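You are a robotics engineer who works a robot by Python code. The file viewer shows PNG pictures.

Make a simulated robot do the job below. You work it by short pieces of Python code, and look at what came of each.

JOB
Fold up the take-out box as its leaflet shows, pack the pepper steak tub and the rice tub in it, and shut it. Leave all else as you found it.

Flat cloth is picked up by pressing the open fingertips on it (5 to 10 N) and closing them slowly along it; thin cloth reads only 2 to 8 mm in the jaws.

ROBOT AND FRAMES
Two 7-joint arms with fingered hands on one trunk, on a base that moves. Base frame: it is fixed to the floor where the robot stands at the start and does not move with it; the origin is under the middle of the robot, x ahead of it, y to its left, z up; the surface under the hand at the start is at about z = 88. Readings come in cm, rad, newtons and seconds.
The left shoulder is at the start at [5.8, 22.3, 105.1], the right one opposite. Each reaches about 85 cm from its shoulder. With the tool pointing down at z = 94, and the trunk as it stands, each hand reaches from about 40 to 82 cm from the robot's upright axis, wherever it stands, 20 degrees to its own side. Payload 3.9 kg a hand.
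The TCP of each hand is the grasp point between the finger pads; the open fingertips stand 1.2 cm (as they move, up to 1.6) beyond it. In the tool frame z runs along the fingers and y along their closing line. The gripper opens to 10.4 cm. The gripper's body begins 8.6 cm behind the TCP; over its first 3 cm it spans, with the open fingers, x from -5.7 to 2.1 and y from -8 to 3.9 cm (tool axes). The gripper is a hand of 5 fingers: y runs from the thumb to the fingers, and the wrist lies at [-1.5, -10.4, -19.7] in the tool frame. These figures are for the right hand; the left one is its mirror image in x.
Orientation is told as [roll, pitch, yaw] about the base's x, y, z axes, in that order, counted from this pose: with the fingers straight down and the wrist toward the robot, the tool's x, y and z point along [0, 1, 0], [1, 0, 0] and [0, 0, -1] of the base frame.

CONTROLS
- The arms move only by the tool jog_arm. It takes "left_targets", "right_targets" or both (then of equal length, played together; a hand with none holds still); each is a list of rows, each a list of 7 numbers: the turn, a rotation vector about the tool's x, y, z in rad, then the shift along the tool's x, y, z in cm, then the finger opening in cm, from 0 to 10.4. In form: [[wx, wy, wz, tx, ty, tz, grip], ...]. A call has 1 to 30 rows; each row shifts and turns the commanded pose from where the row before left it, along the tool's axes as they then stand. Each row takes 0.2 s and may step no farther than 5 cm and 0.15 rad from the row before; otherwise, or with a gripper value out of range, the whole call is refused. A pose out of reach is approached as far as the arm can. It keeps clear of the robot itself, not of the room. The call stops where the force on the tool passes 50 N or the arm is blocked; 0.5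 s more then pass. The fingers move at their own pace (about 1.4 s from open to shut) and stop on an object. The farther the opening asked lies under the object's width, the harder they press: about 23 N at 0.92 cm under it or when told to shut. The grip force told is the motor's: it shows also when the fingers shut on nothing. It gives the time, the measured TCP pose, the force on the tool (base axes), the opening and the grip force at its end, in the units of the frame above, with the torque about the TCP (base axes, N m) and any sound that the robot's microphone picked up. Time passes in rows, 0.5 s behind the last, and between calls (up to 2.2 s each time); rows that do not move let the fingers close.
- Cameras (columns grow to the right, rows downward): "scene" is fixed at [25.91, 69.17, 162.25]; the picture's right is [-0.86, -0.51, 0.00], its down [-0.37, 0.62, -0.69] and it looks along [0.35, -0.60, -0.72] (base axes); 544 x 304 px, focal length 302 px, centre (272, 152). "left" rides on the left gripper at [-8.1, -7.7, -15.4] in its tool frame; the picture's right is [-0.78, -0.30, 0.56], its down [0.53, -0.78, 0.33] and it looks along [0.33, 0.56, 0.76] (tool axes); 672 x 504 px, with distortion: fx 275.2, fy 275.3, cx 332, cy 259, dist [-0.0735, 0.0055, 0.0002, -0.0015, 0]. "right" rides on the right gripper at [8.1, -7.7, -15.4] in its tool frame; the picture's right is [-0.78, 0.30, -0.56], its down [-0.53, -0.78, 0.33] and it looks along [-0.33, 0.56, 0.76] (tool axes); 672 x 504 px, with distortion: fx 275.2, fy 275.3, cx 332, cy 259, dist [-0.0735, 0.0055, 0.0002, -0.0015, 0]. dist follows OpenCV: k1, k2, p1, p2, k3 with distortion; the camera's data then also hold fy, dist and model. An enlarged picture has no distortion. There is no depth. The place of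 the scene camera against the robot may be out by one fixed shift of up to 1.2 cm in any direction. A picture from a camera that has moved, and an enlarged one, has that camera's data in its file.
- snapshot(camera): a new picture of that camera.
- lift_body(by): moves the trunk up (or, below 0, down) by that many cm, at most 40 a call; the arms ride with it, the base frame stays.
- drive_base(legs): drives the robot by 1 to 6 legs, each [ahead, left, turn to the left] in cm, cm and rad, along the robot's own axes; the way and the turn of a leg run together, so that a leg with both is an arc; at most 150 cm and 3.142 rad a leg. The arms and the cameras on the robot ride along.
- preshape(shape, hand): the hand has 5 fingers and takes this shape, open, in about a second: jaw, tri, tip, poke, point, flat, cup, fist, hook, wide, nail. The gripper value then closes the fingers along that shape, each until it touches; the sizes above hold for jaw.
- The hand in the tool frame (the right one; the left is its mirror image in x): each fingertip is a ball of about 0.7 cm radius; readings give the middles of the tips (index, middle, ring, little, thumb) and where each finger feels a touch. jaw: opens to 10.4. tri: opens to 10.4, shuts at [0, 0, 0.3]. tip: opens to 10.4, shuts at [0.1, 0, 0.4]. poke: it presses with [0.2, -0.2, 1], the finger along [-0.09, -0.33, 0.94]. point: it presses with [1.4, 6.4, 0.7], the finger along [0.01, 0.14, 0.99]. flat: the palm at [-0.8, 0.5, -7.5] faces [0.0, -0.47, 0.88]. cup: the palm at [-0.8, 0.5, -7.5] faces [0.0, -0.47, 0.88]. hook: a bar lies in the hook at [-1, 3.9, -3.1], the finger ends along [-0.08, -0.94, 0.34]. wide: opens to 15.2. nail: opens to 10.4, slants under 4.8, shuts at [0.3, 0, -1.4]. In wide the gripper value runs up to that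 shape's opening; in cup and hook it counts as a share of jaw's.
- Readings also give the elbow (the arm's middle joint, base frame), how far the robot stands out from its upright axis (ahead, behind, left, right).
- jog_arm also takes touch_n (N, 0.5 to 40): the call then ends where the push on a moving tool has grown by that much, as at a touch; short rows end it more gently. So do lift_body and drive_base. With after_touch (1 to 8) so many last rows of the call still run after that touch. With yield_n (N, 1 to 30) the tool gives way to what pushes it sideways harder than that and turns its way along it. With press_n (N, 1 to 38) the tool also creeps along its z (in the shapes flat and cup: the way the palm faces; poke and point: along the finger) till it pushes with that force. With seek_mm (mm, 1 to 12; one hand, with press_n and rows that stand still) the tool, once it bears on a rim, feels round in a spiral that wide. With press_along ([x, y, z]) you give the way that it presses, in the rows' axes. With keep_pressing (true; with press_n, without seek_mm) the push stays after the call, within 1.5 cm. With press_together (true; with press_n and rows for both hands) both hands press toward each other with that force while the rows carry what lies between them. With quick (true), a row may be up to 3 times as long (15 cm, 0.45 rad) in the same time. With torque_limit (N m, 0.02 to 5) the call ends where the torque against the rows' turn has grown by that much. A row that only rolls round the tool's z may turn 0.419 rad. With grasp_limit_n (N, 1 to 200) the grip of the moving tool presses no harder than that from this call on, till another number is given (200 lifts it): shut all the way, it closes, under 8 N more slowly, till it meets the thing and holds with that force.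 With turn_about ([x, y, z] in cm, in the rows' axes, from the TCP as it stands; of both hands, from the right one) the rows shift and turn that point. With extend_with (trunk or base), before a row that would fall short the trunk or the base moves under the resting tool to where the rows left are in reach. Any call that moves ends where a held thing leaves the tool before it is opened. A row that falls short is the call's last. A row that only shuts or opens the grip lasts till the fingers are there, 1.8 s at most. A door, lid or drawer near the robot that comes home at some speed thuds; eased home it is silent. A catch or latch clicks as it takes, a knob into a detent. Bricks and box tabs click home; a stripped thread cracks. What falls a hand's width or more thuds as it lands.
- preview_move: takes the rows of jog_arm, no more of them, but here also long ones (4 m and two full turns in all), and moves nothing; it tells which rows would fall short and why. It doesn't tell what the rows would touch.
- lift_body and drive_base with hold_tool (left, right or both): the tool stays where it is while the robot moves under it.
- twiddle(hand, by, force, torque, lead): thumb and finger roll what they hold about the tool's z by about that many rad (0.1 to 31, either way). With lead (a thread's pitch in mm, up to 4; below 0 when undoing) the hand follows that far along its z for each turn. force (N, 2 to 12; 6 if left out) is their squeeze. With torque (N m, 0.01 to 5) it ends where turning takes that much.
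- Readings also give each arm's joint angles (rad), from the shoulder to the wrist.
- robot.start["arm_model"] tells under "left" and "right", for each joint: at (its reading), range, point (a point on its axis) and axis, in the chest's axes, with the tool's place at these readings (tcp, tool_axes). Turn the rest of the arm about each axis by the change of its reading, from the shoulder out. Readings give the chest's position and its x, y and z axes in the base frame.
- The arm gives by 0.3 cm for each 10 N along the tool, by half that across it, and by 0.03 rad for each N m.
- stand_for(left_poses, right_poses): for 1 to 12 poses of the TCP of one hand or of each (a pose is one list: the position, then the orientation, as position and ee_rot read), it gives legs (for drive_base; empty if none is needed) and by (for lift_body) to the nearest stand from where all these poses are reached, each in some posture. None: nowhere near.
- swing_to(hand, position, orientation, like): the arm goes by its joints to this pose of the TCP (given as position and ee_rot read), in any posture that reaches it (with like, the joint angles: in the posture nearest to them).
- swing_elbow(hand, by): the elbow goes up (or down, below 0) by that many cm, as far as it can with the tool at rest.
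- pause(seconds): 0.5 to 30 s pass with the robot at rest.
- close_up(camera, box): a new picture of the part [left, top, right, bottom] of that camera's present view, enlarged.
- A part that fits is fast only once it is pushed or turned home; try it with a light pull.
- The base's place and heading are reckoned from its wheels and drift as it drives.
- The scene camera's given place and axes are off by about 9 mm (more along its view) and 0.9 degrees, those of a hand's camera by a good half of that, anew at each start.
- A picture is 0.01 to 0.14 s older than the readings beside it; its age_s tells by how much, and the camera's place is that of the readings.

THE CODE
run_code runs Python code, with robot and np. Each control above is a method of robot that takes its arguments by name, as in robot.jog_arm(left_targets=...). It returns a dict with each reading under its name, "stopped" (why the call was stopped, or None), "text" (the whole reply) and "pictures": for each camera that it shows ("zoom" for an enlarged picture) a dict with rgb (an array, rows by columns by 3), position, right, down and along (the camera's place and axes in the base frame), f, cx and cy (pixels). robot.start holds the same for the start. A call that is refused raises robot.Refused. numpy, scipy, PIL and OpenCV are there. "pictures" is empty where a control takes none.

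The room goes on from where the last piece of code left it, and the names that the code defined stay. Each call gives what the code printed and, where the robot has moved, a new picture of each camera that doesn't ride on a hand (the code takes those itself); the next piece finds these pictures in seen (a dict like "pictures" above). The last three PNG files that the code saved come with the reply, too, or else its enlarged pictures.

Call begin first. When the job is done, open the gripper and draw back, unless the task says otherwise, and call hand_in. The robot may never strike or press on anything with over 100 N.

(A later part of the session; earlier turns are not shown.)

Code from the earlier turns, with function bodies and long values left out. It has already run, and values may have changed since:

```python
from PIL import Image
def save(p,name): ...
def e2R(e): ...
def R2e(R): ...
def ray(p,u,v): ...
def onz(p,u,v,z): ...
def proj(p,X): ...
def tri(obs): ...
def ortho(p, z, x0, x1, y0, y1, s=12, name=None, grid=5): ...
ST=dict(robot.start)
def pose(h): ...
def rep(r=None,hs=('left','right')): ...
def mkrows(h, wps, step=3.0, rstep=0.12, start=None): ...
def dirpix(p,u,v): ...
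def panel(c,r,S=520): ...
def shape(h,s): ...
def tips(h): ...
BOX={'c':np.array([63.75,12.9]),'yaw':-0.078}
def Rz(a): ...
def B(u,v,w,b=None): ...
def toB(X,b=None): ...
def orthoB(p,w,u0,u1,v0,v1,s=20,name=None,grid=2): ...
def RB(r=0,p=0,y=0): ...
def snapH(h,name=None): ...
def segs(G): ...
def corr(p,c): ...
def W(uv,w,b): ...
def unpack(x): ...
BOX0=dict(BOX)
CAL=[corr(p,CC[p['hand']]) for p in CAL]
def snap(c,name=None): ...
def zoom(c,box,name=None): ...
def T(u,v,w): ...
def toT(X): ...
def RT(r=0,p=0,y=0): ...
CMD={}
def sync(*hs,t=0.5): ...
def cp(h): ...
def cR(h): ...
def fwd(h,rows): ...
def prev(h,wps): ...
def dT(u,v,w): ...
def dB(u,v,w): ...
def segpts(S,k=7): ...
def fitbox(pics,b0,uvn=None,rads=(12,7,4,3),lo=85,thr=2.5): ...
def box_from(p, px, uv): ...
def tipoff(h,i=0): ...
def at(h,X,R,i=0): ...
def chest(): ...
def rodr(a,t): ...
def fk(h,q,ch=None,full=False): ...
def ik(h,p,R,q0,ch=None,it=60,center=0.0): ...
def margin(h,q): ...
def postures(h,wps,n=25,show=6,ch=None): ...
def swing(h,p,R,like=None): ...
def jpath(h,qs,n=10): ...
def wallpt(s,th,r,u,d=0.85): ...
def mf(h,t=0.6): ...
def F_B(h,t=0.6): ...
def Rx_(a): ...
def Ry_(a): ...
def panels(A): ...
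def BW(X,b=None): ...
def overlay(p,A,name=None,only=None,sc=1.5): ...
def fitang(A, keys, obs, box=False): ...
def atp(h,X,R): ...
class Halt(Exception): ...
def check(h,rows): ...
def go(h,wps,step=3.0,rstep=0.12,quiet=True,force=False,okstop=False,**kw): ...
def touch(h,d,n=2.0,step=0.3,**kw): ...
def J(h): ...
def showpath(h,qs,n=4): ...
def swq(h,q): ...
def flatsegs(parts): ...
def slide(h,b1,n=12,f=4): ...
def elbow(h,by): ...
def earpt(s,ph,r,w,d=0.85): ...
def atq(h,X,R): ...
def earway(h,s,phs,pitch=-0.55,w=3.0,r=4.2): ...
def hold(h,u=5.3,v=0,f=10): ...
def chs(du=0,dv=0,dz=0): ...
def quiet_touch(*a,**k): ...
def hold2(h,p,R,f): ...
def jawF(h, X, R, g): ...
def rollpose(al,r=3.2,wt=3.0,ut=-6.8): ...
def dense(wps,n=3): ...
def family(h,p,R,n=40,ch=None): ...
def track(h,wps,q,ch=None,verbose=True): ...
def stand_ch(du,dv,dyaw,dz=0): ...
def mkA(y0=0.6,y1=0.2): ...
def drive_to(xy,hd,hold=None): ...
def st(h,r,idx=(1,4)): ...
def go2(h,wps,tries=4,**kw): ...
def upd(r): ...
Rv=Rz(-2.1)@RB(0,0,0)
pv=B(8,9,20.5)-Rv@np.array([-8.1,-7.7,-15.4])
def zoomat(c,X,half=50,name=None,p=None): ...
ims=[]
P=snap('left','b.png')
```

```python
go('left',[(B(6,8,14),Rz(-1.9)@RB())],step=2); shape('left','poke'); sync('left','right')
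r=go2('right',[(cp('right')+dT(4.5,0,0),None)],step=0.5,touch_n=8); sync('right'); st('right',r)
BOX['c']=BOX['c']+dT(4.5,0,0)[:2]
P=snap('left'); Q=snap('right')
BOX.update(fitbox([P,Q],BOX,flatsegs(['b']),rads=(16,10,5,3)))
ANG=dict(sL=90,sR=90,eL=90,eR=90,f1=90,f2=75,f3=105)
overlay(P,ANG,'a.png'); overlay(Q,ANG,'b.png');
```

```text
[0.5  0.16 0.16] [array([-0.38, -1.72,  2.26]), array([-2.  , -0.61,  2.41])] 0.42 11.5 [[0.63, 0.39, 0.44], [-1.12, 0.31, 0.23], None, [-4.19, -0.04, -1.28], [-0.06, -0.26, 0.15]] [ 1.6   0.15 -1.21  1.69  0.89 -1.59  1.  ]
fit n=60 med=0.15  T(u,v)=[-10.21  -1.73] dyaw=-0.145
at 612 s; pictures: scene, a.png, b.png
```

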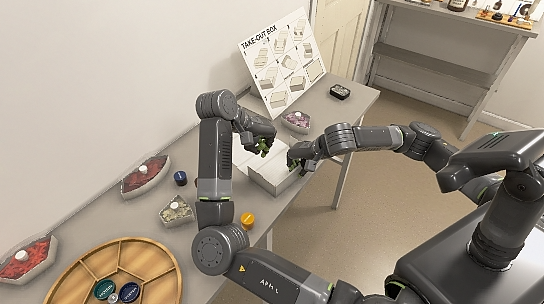

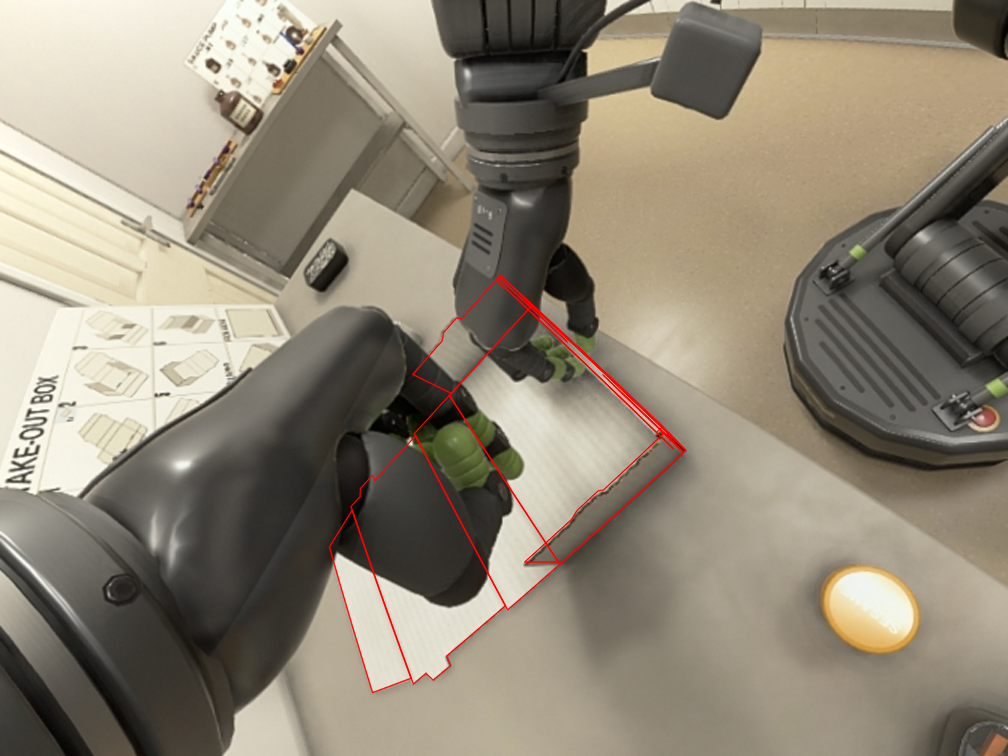

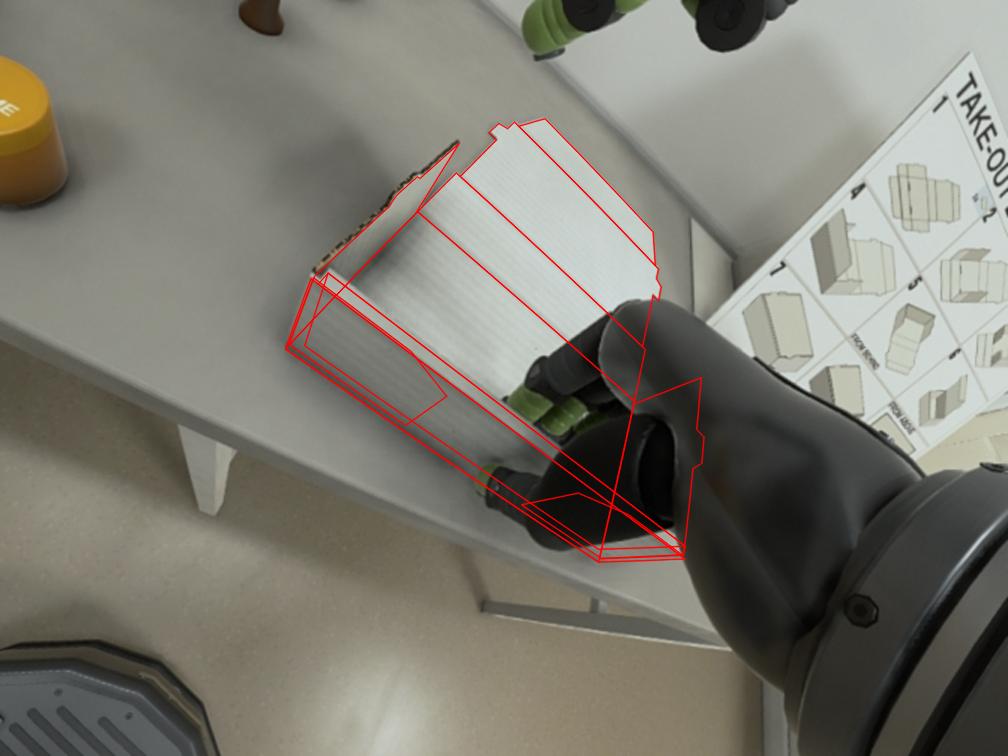

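```python
p,R=CMD['right']; a=0.13
go2('right',[(p,Rz(a)@R)],rstep=0.02,touch_n=8); sync('right')
BOX.update(c=(p+Rz(a)@(B(0,0,0)-p))[:2],yaw=BOX['yaw']+a)
P=snap('left'); Q=snap('right')
BOX.update(fitbox([P,Q],BOX,flatsegs(['b']),rads=(16,10,5,3)))
Rk=Rz(-2.1)@RB()
go('left',[atp('left',B(-3,8,12),Rk),atp('left',B(-5.4,5.5,8.0),Rk)],step=1.5); sync('left')
P=snap('left','a.png'); Q=snap('right')
Z1=zoomat('left',B(-5.5,7.5,5.6),50,None,P); Z2=zoomat('right',B(-5.5,7,6.2),70,None,Q)
overlay(Z1,ANG,'b.png',only=['f1','f2','f3','sL'],sc=1); overlay(Z2,ANG,'c.png',only=['f1','f2','f3','sL'],sc=1); print(toB(tips('left')[0]))
```

```text
fit n=67 med=0.32  T(u,v)=[-10.22  -1.05] dyaw=-0.013
[-5.48  5.32  8.02]
at 617 s; pictures: scene, a.png, b.png, c.png
```

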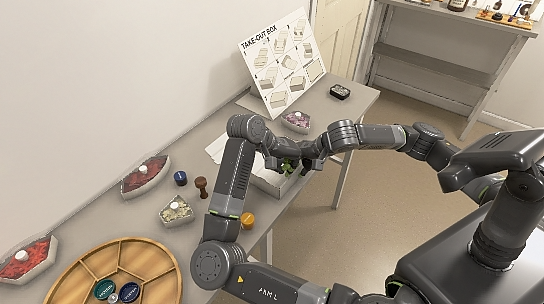

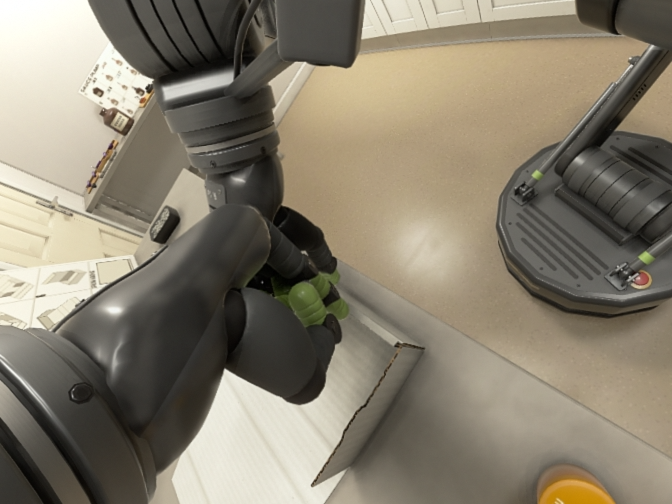

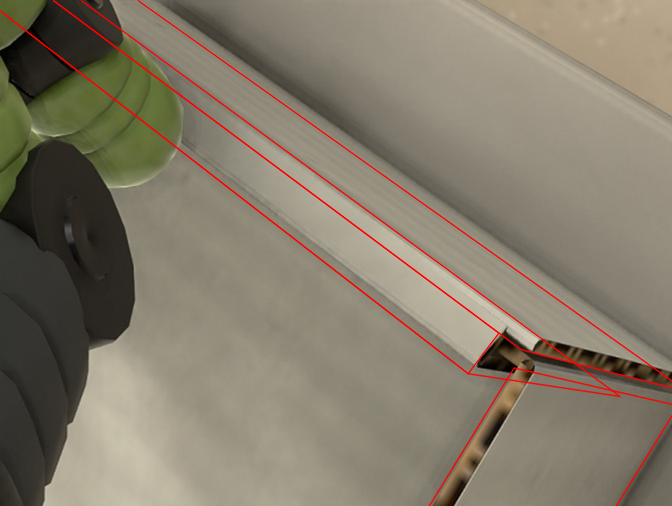

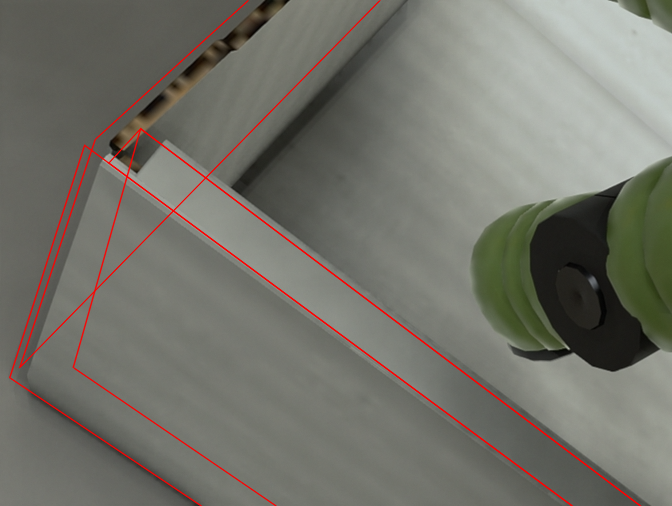

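```python
go('left',[(cp('left')+dB(0.23,0,-0.8),None)],step=.5)
r=touch('left',[0,0,-1.6],n=2.5,step=0.15); print(toB(tips('left')[0]))
for k in range(7):
    r=go('left',[(cp('left')+[0,0,-0.13],None,None,2)],okstop=True); F=F_B('left')
    print(F,toB(tips('left')[0]),ST.get('left_touch'),ST['right_mean force'],ST['right_width'])
    if F[2]>19: break
P=snap('left'); Q=snap('right')
Z1=zoomat('left',B(-5.5,7.5,5.6),50,'a.png',P); Z2=zoomat('right',B(-5.5,7,6.2),70,'b.png',Q)
```

```text
t=619.4 STOP:stopped in row 7 (left hand): the force on the tool changed by as much as was asked (hand on the other arm); the commanded pose now lies on the row's line, as far along as the tool got
  left p=[49.2  18.48 94.99] e=[0.008, -0.013, -2.194] F=[0.6 2.9 2.2] w=0.00 g=0.0
  | left_touch: [[-0.33, 0.43, 1.14], -, [3.45, 3.17, -3.8], -, -]
  | right_touch: [[0.5, 0.43, 0.43], [-1.01, 0.29, 0.31], -, [-4.16, -0.01, -1.1], [-0.16, -0.25, 0.29]]
  | left joints allow a turn about the tool's z of: [2.094, -2.443]
  | stopped in row 7 (left hand): the force on the tool changed by as much as was asked (hand on the other arm); the commanded pose now lies on the row's line, as far along as the tool got
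[-5.11  5.57  6.76]
[-0.2   3.45  2.63] [-5.04  5.6   6.55] [[-0.34, 0.24, 1.09], None, [3.56, 3.07, -3.95], None, None] [0.07, -2.51, 0.21] 0.37
[-0.09  2.38  3.83] [-5.02  5.72  6.59] [[-0.33, 0.25, 0.95], None, [3.52, 3.07, -4.01], None, None] [-0.22, -2.65, 0.31] 0.35
[-1.81  4.6   7.4 ] [-5.    5.62  6.61] [[-0.31, 0.22, 1.06], None, [3.54, 3.1, -3.87], None, None] [1.06, -3.32, 0.15] 0.35
[0.12 3.7  8.36] [-5.05  5.6   6.6 ] [[-0.47, 0.13, 0.92], None, [3.49, 3.07, -3.85], None, None] [0.23, -3.57, 0.36] 0.35
[-0.91  1.56  9.01] [-5.04  5.69  6.52] [[-0.33, -0.09, 0.93], None, [3.45, 3.1, -4.04], None, None] [0.52, -2.76, -0.12] 0.35
[0.29 3.49 3.23] [-5.04  5.76  6.09] [[-0.65, 0.52, 0.72], None, [3.51, 3.21, -4.41], None, None] [-0.36, -3.35, 0.12] 0.35
[0.49 2.45 2.4 ] [-4.99  5.86  6.01] [[-0.74, 0.26, 0.44], None, [3.37, 3.21, -4.54], None, None] [-0.43, -3.06, 0.08] 0.4
at 629 s; pictures: scene, a.png, b.png
```

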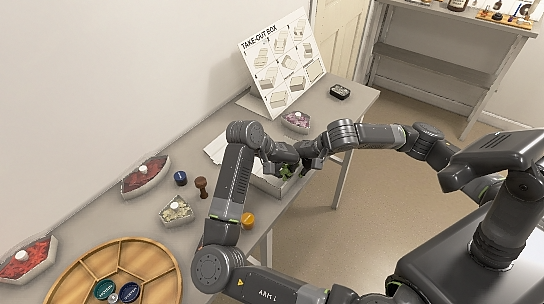

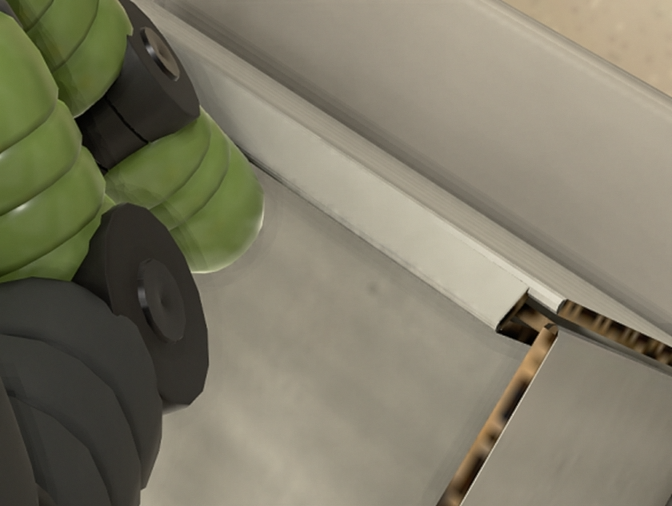

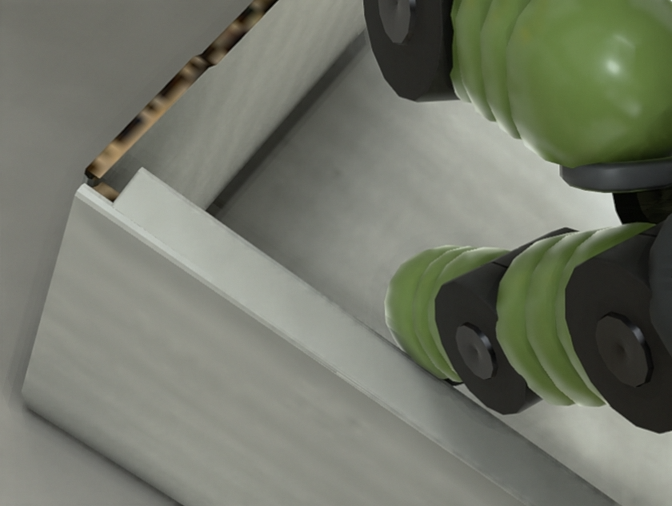

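```python
go('left',[(cp('left')+dB(0,1.5,3),None)],step=.7)
r=go2('right',[(None,None,0,3)],grasp_limit_n=3); st('right',r)
Rk=Rz(-1.57)@RB(0,-0.5,0)
go('left',[atp('left',B(-5.5,7.3,8.5),Rk)],step=1,rstep=.08); sync('left','right')
P=snap('left'); Q=snap('right')
BOX.update(fitbox([P,Q],BOX,flatsegs(['b']),rads=(8,5,3)))
go('left',[atp('left',B(-5.5,7.3,7.3),Rk)],step=.5); sync('left')
P=snap('left','a.png'); Q=snap('right')
Z1=zoomat('left',B(-5.5,8,6),50,None,P); Z2=zoomat('right',B(-5.5,7.5,6.2),70,None,Q)
overlay(Z1,ANG,'b.png',only=['f1','f2','f3','sL'],sc=1); overlay(Z2,ANG,'c.png',only=['f1','f2','f3','sL'],sc=1); print(toB(tips('left')[0]))
```

```text
[0.05 0.16 1.09] [array([-4.55, -1.86,  2.15]), array([-6.38, -0.84,  2.28])] 0.36 3.2 [[0.53, 0.4, 0.41], [-1.04, 0.26, 0.36], None, [-4.34, 0.01, -1.2], [-0.02, -0.39, 0.35]] [ 1.58  0.18 -1.2   1.69  0.93 -1.52  0.87]
fit n=33 med=0.14  T(u,v)=[-9.99 -1.39] dyaw=-0.013
[-5.49  7.29  7.15]
at 637 s; pictures: scene, a.png, b.png, c.png
```

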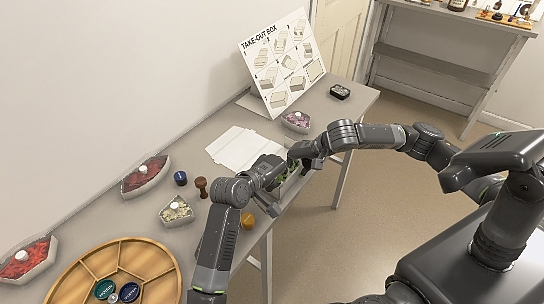

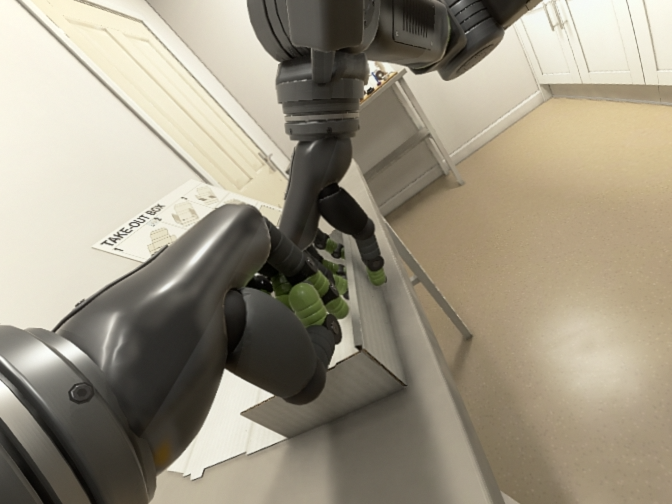

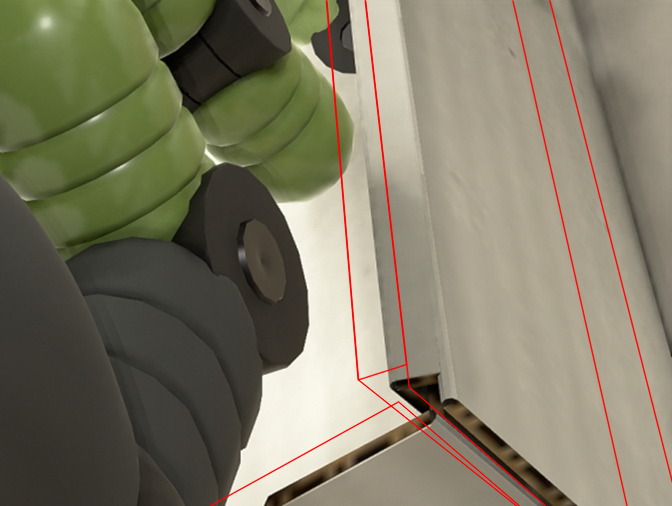

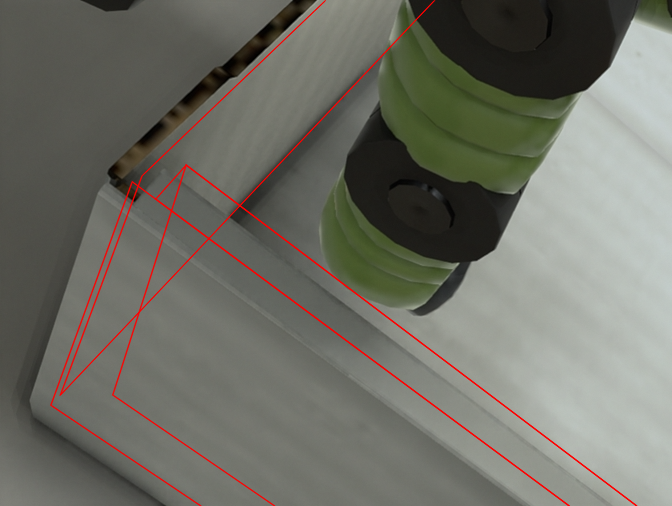

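```python
Xi,e=tri([(Z1,391,382),(Z2,164,167)]); print(toB(Xi),e)
Xo,e=tri([(Z1,452,401),(Z2,104,186)]); print(toB(Xo),e)
Xf,e=tri([(Z1,287,135),(Z2,388,245)]); print('finger ball',toB(Xf),e,toB(tips('left')[0]))
```

```text
[-5.61  9.48  5.62] [0.07640680954960702, 0.07640680954959898]
[-6.08  9.8   5.37] [0.08912893062889998, 0.08912893062890156]
finger ball [-5.66  7.24  7.03] [0.010945671549381256, 0.010945671549384204] [-5.49  7.29  7.15]
at 637 s; pictures: none, as the robot has not moved
```

```python
go('left',[(cp('left')+dB(-0.1,0,0),None)],step=.5)
r=quiet_touch('left',[0,0,-1.4],n=2.0,step=0.15); print(toB(tips('left')[0]))
for k in range(10):
    r=go('left',[(cp('left')+[0,0,-0.13],None,None,2)],okstop=True); F=F_B('left')
    print(F,toB(tips('left')[0]),ST['left_fingertips'][0],ST.get('left_touch'),ST['right_mean force'],ST['right_width'])
    if F[2]>18 or toB(tips('left')[0])[2]<5.9: break
Z1=zoomat('left',B(-5.5,8,6),50,'a.png'); Z2=zoomat('right',B(-5.5,7.5,6.2),70,'b.png')
```

```text
[-5.63  7.25  6.37]
[ 0.08 -1.29  3.78] [-5.57  7.67  6.37] [-0.21, -0.25, 0.19] [[-0.15, -0.25, 0.95], None, None, None, None] [-0.07, 0.42, 0.23] 0.38
[-1.93 -0.23  5.6 ] [-5.58  8.05  6.52] [-0.24, -0.63, -0.04] [[-0.08, -0.5, 0.77], None, None, None, None] [0.44, -0.01, 0.16] 0.36
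[-1.22 -0.07  8.29] [-5.57  8.05  6.51] [-0.24, -0.63, -0.04] [[-0.09, -0.51, 0.76], None, None, None, None] [0.22, 0.81, 0.1] 0.3
[-0.18 -0.81 11.49] [-5.79  8.04  6.29] [-0.28, -0.61, 0.11] [[-0.11, -0.53, 0.8], None, None, None, None] [0.17, 0.68, 0.31] 0.3
[ 0.07  0.4  12.28] [-5.7   8.04  6.34] [-0.23, -0.59, 0.01] [[-0.09, -0.5, 0.85], None, None, None, None] [0.12, -0.25, -0.54] 0.3
[-0.25  0.87 15.2 ] [-5.68  8.1   6.25] [-0.28, -0.59, 0.02] [[-0.34, -0.39, 0.77], None, None, None, None] [0.32, -0.06, -0.06] 0.3
[-0.17  2.02 18.73] [-5.86  8.12  6.33] [-0.28, -0.61, -0.05] [[-0.36, -0.36, 0.82], None, None, None, None] [-0.11, -0.41, -0.14] 0.33
at 650 s; pictures: scene, a.png, b.png
```

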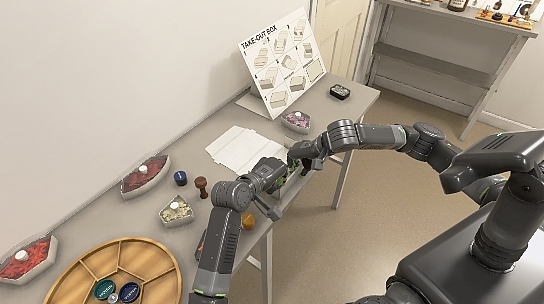

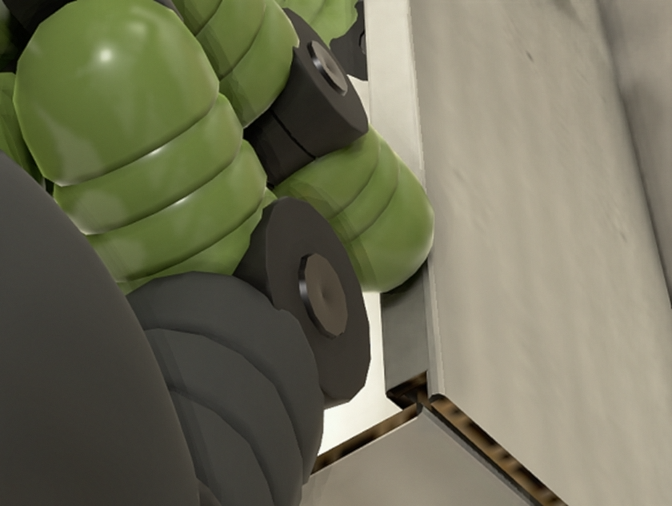

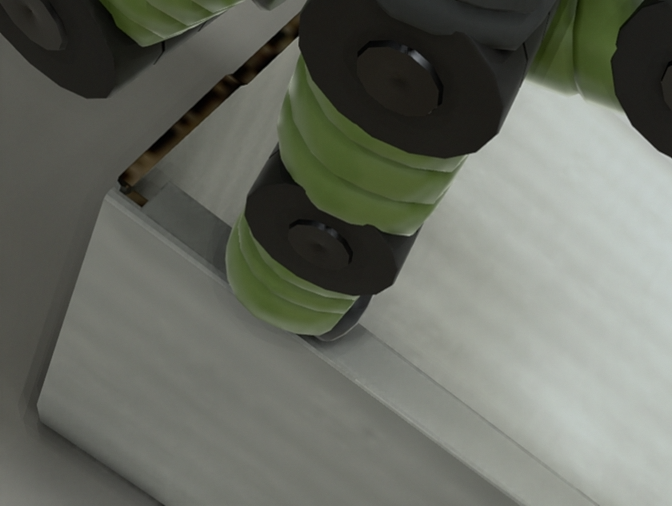

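```python
Xi,e=tri([(Z1,387,390),(Z2,160,174)]); print(toB(Xi),e)
Xo,e=tri([(Z1,441,396),(Z2,110,189)]); print(toB(Xo),e)
Za=zoomat('left',B(-5.8,9.5,5.4),22,'a.png'); Zb=zoomat('right',B(-5.8,9.5,5.4),26,'b.png')
```

```text
[-5.65  9.48  5.55] [0.03532246442460639, 0.03532246442459985]
[-6.11  9.72  5.42] [0.06596557605224936, 0.06596557605223877]
at 650 s; pictures: a.png, b.png
```

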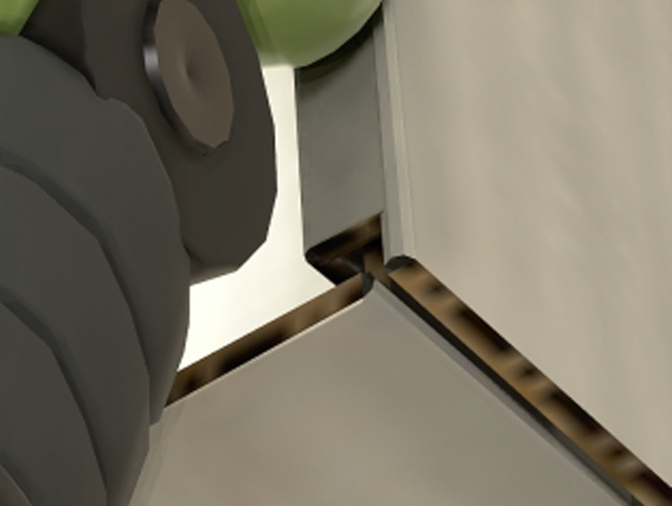

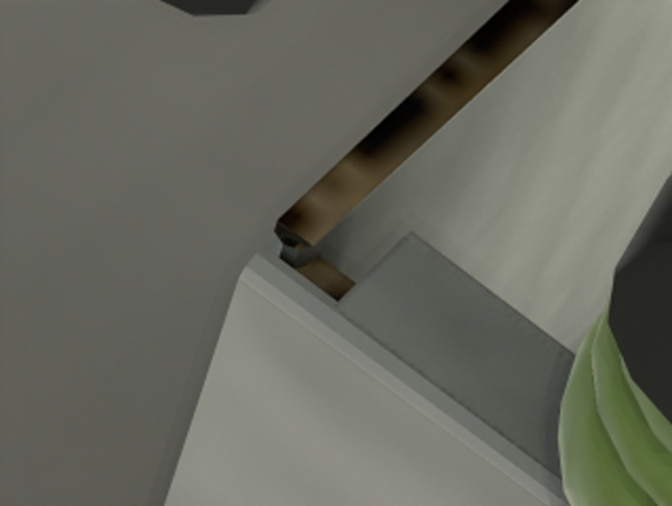

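```python
sync('right')
r=go('right',[(None,None,1.5,3),(None,None,None,2)],okstop=True); st('right',r)
r=go('right',[(cp('right')+dB(0.4,0,0.3),None,3.2,3),(None,None,None,2)],okstop=True); st('right',r); print(ST['left_mean force'])
Za=zoomat('left',B(-5.8,9.5,5.4),22,'a.png'); snap('left','b.png'); snap('right','c.png');
```

```text
>> SOUND heard: click, click
   >> heard: click, click
[ 0.08  0.11 -0.16] [array([-4.19, -1.43,  2.2 ]), array([-7.33, -0.57,  2.24])] 1.36 0.0 None [ 1.57  0.18 -1.2   1.68  0.93 -1.51  0.87]
[ 0.2  -0.03  0.33] [array([-3.01, -1.59,  2.49]), array([-7.73, -0.83,  2.63])] 3.03 0.1 None [ 1.58  0.18 -1.19  1.66  0.94 -1.51  0.85]
[-0.35, 1.85, 18.1]
at 656 s; pictures: scene, a.png, b.png, c.png
```

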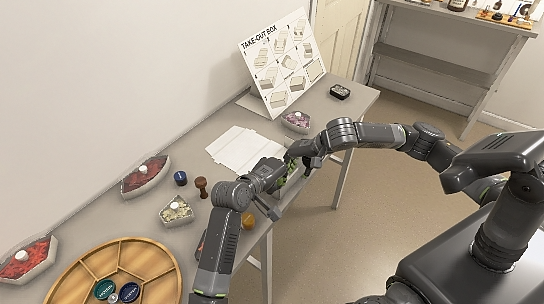

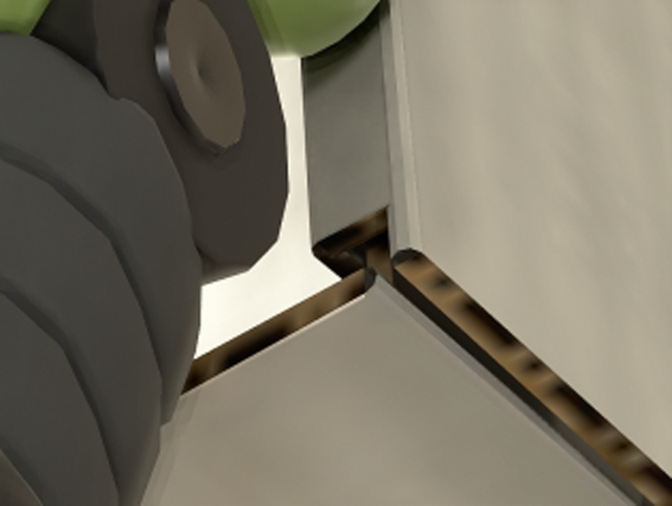

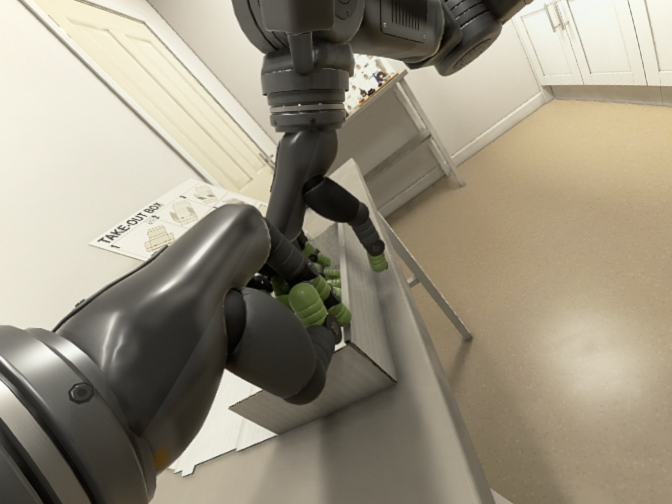

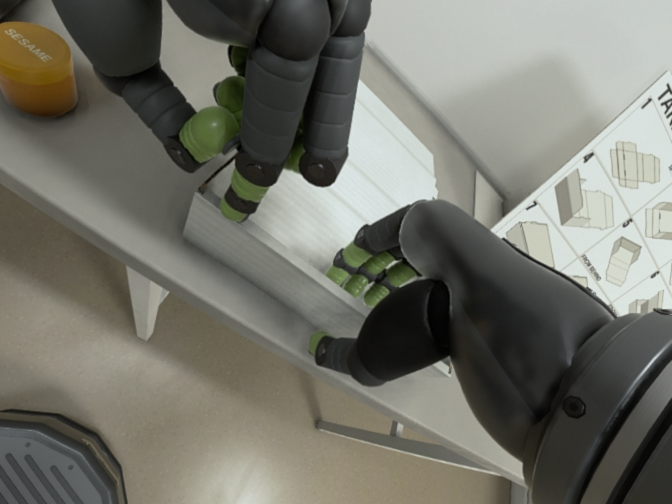

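```python
sync('left')
go('left',[(cp('left')+[0,0,1.5],None)],step=.25)
go('left',[(cp('left')+dB(0,1,7),None)],step=1)
go('right',[(cp('right')+[0,0,8],None),(B(-8,-14,15),RB(0,0,0.1))],step=1.5)
Rv=Rz(-2.1)@RB(0,0,0); pv=B(7,9,24)-Rv@np.array([-8.1,-7.7,-15.4])
go('left',[(B(4,4,14),Rz(-1.9)@RB()),(pv,Rv)],step=2); sync('left','right')
P=snap('left','a.png'); zoomat('left',B(-5.4,0,1),130,'b.png',P); Q=snap('right','c.png')
```

```text
Traceback (most recent call last):
  File "code81", line 7, in <module>
    go('left',[(B(4,4,14),Rz(-1.9)@RB()),(pv,Rv)],step=2); sync('left','right')
    ~~^^^^^^^^^^^^^^^^^^^^^^^^^^^^^^^^^^^^^^^^^^^^^^^^^^^
  File "code31", line 20, in go
    if not ok: raise Halt('preview: '+t)
               ^^^^^^^^^^^^^^^^^^^^^^^^^
Halt: preview: left hand would fall short: row 11 (row 11: joint 4 at its end (1 is at the shoulder); short by 2.2 cm and 0.035 rad; no clear posture reaches the last pose from here; it does with the base 10.0 cm ahead and 0.0 to the left; it does with the tool turned by [0.087, -0.524, 0.0] rad about the base axes; with extend_with the robot looks for a place from which the rows are in reach)
left fingertips at the last pose, as now bent (base frame): [[63.5, 9.1, 95.3], [64.7, 8.8, 100.2], [66.2, 8.1, 101.0], [67.3, 7.6, 101.7], [63.4, 9.6, 99.7]]
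at 664 s; pictures: scene
```

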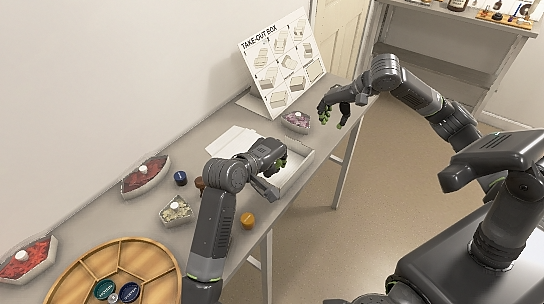

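```python
pv=B(3,9,25)-Rv@np.array([-8.1,-7.7,-15.4])
go('left',[(B(2,4,14),Rz(-1.9)@RB()),(pv,Rv)],step=2); sync('left','right')
P=snap('left','a.png'); zoomat('left',B(-5.4,0,1),130,'b.png',P); Q=snap('right','c.png')
```

```text
at 668 s; pictures: scene, a.png, b.png, c.png
```

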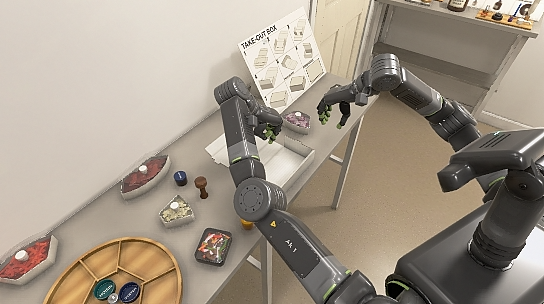

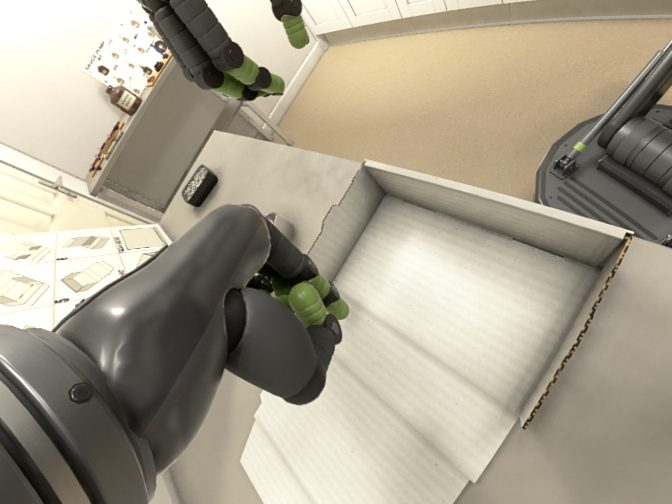

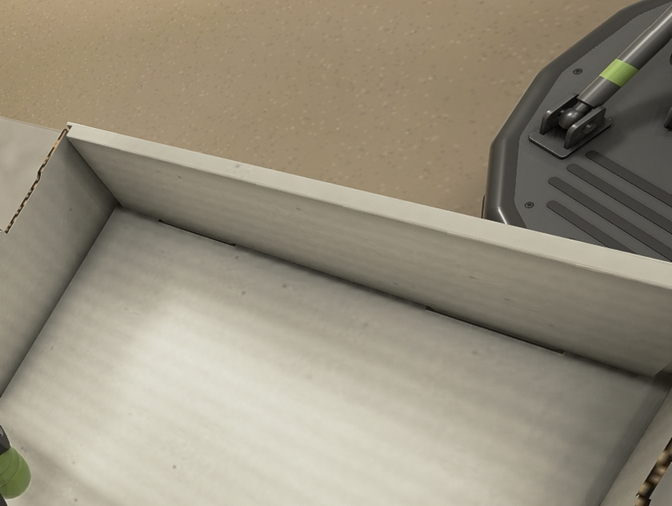

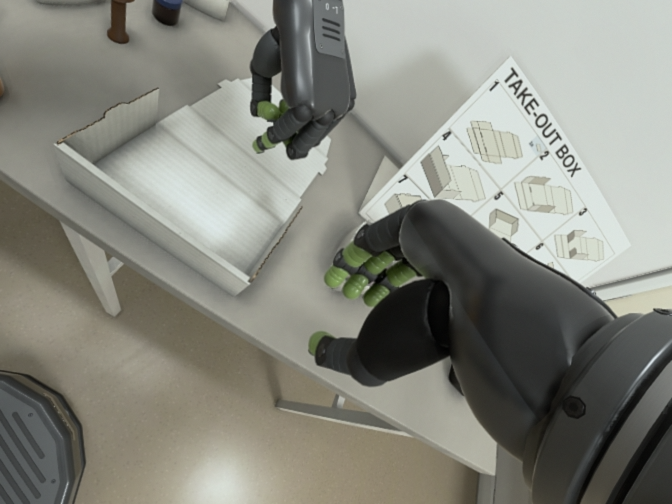

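```python
go('left',[(B(-2,8,17),Rz(-1.2)@RB()),(T(-14,16,19),RT(0,0,-0.6))],step=2.5)
go('right',[(T(-16,-14,19),RT(0,0,0.1))]); sync('left','right')
drive_to(T(-57,-1,0),BOX0['yaw'],'both')
print(J('left'),J('right'))
go('left',[(T(-4,12,19),RT(0,0,-0.5))]); go('right',[(T(-4,-12,19),RT(0,0,0.4))]); sync('left','right')
P=snap('left'); Q=snap('right')
BOX.update(fitbox([P,Q],BOX,flatsegs(['b']),rads=(16,10,5,3)))
ANG=dict(sL=90,sR=90,eL=90,eR=90,f1=90,f2=90,f3=90)
overlay(P,ANG,'a.png'); overlay(Q,ANG,'b.png');
```

```text
t=678.0
  left p=[ 51.08  30.21 107.04] e=[0.0, 0.002, -0.681] F=[-0.1 -0.7  0.1] w=0.00 g=0.1
  right p=[ 46.47   0.72 107.18] e=[-0.003, -0.002, 0.023] F=[-0.2  0.7  0.5] w=3.03 g=0.1
robot T [-57.03  -0.77] 0.004927017858777014
[ 1.8   0.88 -0.83  2.05  1.61 -1.71  0.57] [ 1.89  0.64 -0.89  2.15  1.43 -2.02  1.25]
fit n=96 med=0.22  T(u,v)=[-10.04  -0.71] dyaw=-0.009
at 682 s; pictures: scene, a.png, b.png
```

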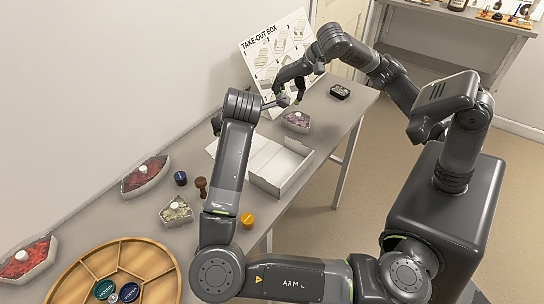

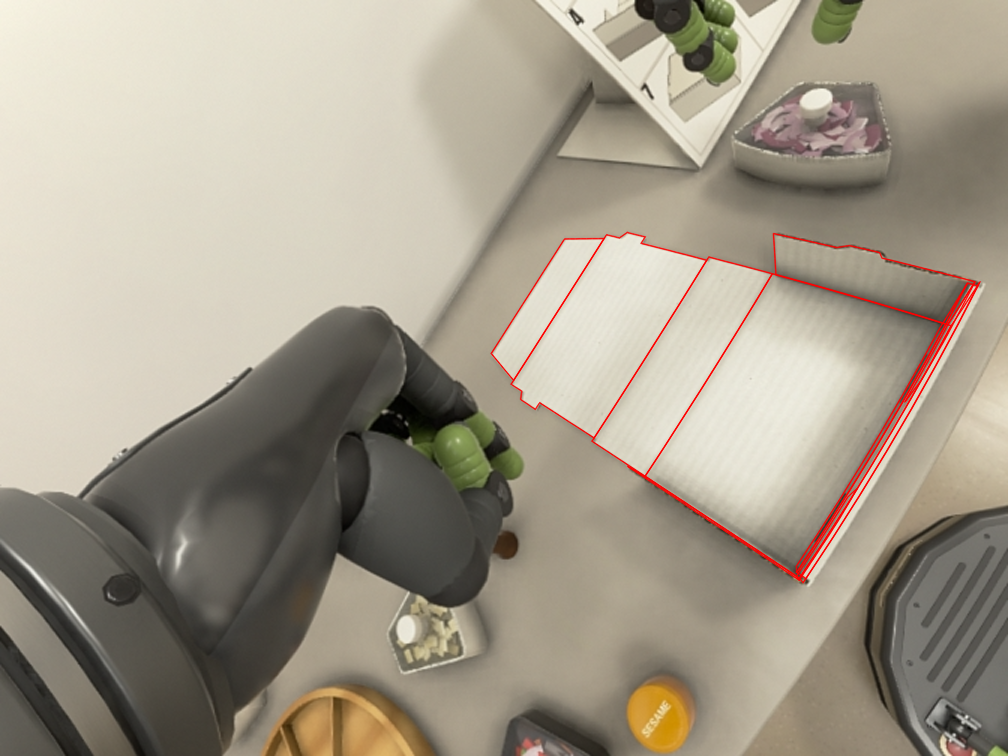

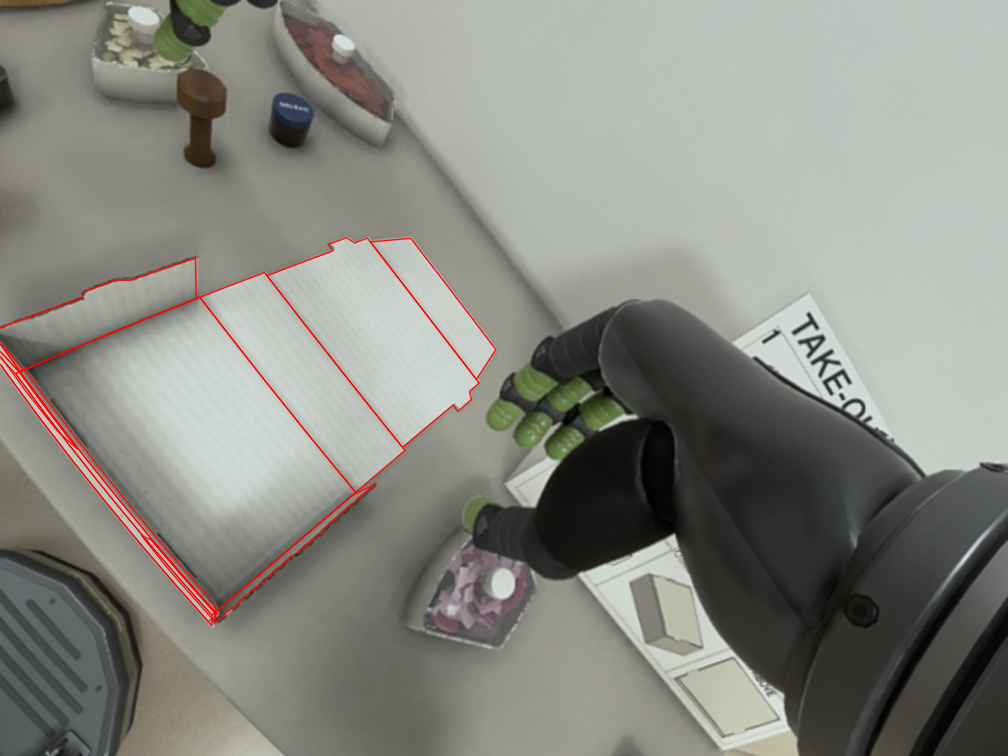

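```python
print('pestle',toT(tri([(Q,202/1.5,83/1.5),(CAL[0],376,181)])[0]))
print('leaflet TL',toT(tri([(Q,808/1.5,294/1.5),(CAL[1],495,107)])[0]))
print('onion knob',toT(tri([(Q,502/1.5,580/1.5),(P,816/1.5,98/1.5)])[0]))
Rk=Rz(-1.35)@RB(0,-0.1,0)
go('left',[atp('left',B(16,6,10),Rk),atp('left',B(18.3,5,2.0),Rk)],step=1.5); sync('left')
quiet_touch('left',[0,0,-1.6],n=2,step=0.2)
r=go('left',[(None,None,None,12)],press_n=15,keep_pressing=True,quiet=False); print(toB(tips('left')[0]))
shape('right','nail'); go('right',[(None,None,4.4,5)]); sync('right'); print(ST['right_fingertips'])
Rn=Rz(0.15)@RB(0,0.14,0)
wN=[(B(18,-8,14),Rn),at('right',B(29.4,-5.5,6),Rn),at('right',B(29.4,-5.5,2),Rn)]
print(check('right',mkrows('right',wN,start=CMD['right'])))
```

```text
pestle [ 3.2  20.76  7.5 ]
leaflet TL [ 21.58 -19.22  26.56]
onion knob [ -2.22 -21.88   6.15]
t=692.4
  left p=[72.68 16.37 89.18] e=[0.005, -0.11, -1.449] F=[-1.5  0.2 15. ] w=0.00 g=0.0
  | left_mean force: [-0.96, -1.07, 13.8]
  | left_still pressing with: 15
  | left_touch: [[-0.44, 0.31, 0.98], -, -, -, -]
  | right_mean force: [-0.11, 0.04, 0.03]
  | left joints allow a turn about the tool's z of: [0.349, -2.793]
[18.19  5.45  0.91]
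[[0.18, 2.96, -1.43], [-0.94, -0.41, -4.76], [-2.45, -0.65, -5.54], [-3.74, -0.81, -6.16], [0.17, -2.95, -1.52]]
(True, 'every row is in reach\nright fingertips at the last pose, as now bent (base frame): [[82.3, 4.2, 89.9], [79.6, 3.1, 93.7], [79.4, 1.5, 94.4], [79.5, 0.3, 95.2], [76.5, 3.9, 90.8]]')
at 697 s; pictures: scene
```

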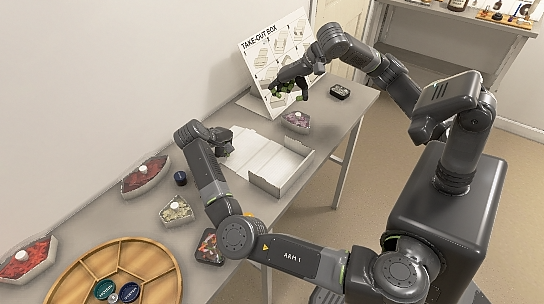

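```python
go('right',wN[:2],step=2,touch_n=6); sync('right'); go('right',wN[2:],step=1,touch_n=6); sync('right')
r=quiet_touch('right',[0,0,-1.8],n=2,step=0.15); print(toB(tips('right')[0]),toB(tips('right')[4]),r.get('right_touch'),J('right'))
p,R=pose('right'); print([toB(p+R@np.array(t)) for t in r['right_touch'] if t])
P=snap('left','a.png'); Q=snap('right')
zoomat('left',B(28,-5.5,1),40,'b.png',P); zoomat('right',B(27,-5.5,1),70,'c.png',Q);
```

```text
[29.63 -5.72  0.79] [23.86 -6.6   1.71] [[0.42, 2.57, -0.61], None, None, None, None] [ 1.71  0.05 -1.26  0.57  1.11 -1.24  0.38]
[array([29.1 , -5.56,  0.03])]
at 714 s; pictures: scene, a.png, b.png, c.png
```

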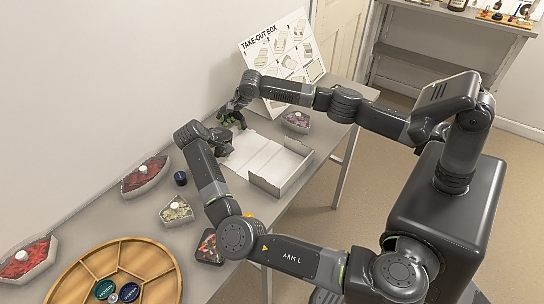

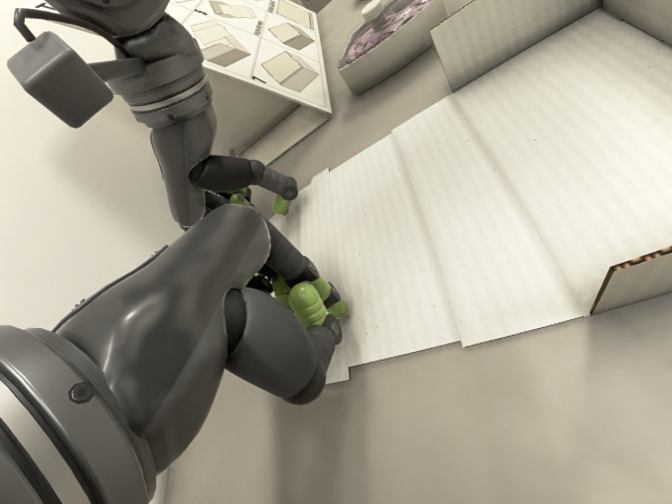

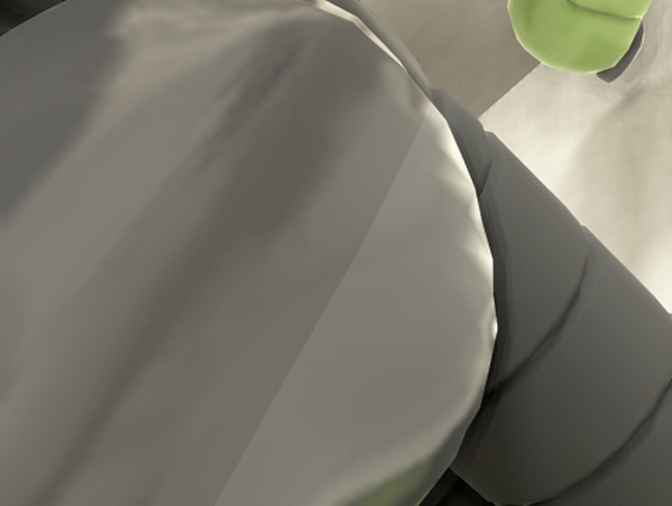

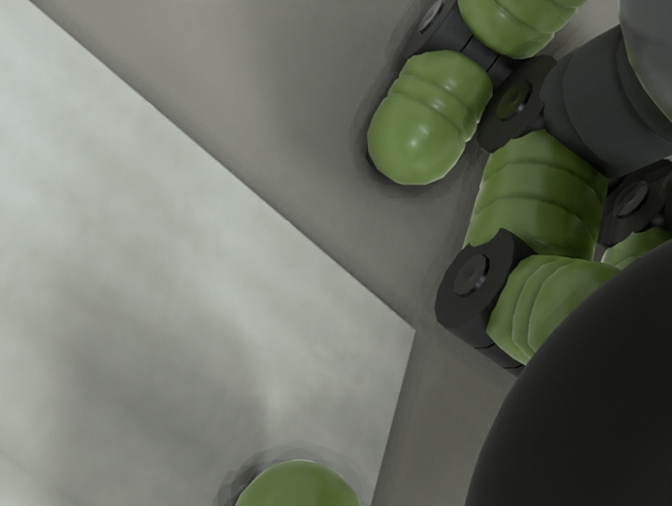

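```python
def tch(h):
    p,R=pose(h); return [(i,toB(p+R@np.array(t))) for i,t in enumerate(ST.get(h+'_touch') or []) if t]
for d in (1.2,0.4,0.4,0.4):
    r=go('right',[(None,None,None,1),(cp('right')+dB(-d,0,0),None,None,max(3,int(d/0.15))),(None,None,None,2)],press_n=2.5,okstop=True)
    print(np.array(r['right_mean force'])@Rz(BOX['yaw']),toB(tips('right')[0]),ST['right_fingertips'][0],tch('right'))
    if np.array(r['right_mean force'])[0]>5: break
zoomat('right',B(27,-5.5,1),50,'a.png'); snap('left','b.png');
```

```text
[0.75 0.24 2.12] [28.23 -5.65  0.88] [0.18, 2.96, -1.43] [(0, array([27.62, -5.4 ,  0.1 ]))]
[ 0.77 -0.14  2.69] [27.98 -5.81  0.88] [0.09, 3.0, -1.39] [(0, array([27.44, -5.53,  0.11]))]
[4.43 0.13 2.26] [27.64 -5.92  0.84] [0.06, 3.03, -1.45] [(0, array([27.25, -5.57,  0.02]))]
[ 6.48 -1.97  1.31] [27.19 -6.04  0.73] [0.12, 2.88, -1.39] [(0, array([26.76, -5.75,  0.04]))]
at 721 s; pictures: scene, a.png, b.png
```

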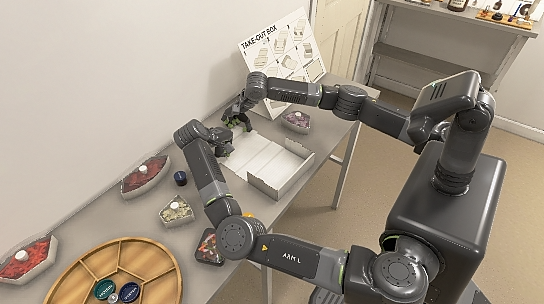

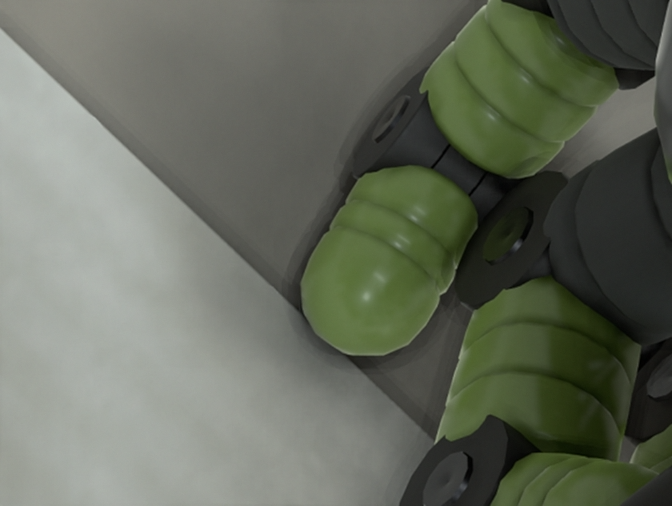

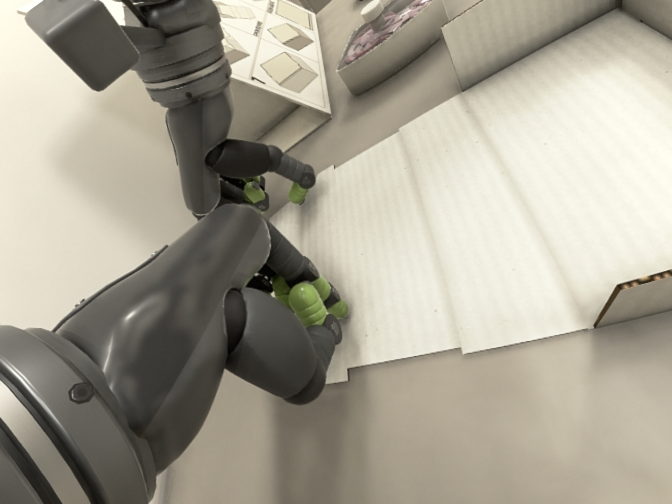

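```python
sync('right'); p0=cp('right')
def arcd(th,r=4.76,extra=0): 
    t=np.radians(th); return dB(-r*(1-np.cos(t))-extra*np.cos(t),0,r*np.sin(t)-extra*np.sin(t))
for th,ex in ((4,0.1),(9,0.2),(16,0.25)):
    r=go('right',[(p0+arcd(th,extra=ex),None)],step=0.12,okstop=True)
    print(th,F_B('right'),toB(tips('right')[0]),tch('right'))
zoomat('right',B(26.5,-5.5,1.5),70,'a.png'); snap('left','b.png');
```

```text
4 [ 6.48 -2.71 -0.19] [27.35 -5.9   0.88] [(0, array([26.84, -5.55,  0.09]))]
9 [ 3.91 -1.46 -0.35] [26.8  -5.86  1.3 ] [(0, array([26.38, -5.64,  0.66]))]
16 [ 4.9  -0.69 -0.23] [26.77 -5.79  1.9 ] [(0, array([26.31, -5.46,  1.16]))]
at 727 s; pictures: scene, a.png, b.png
```

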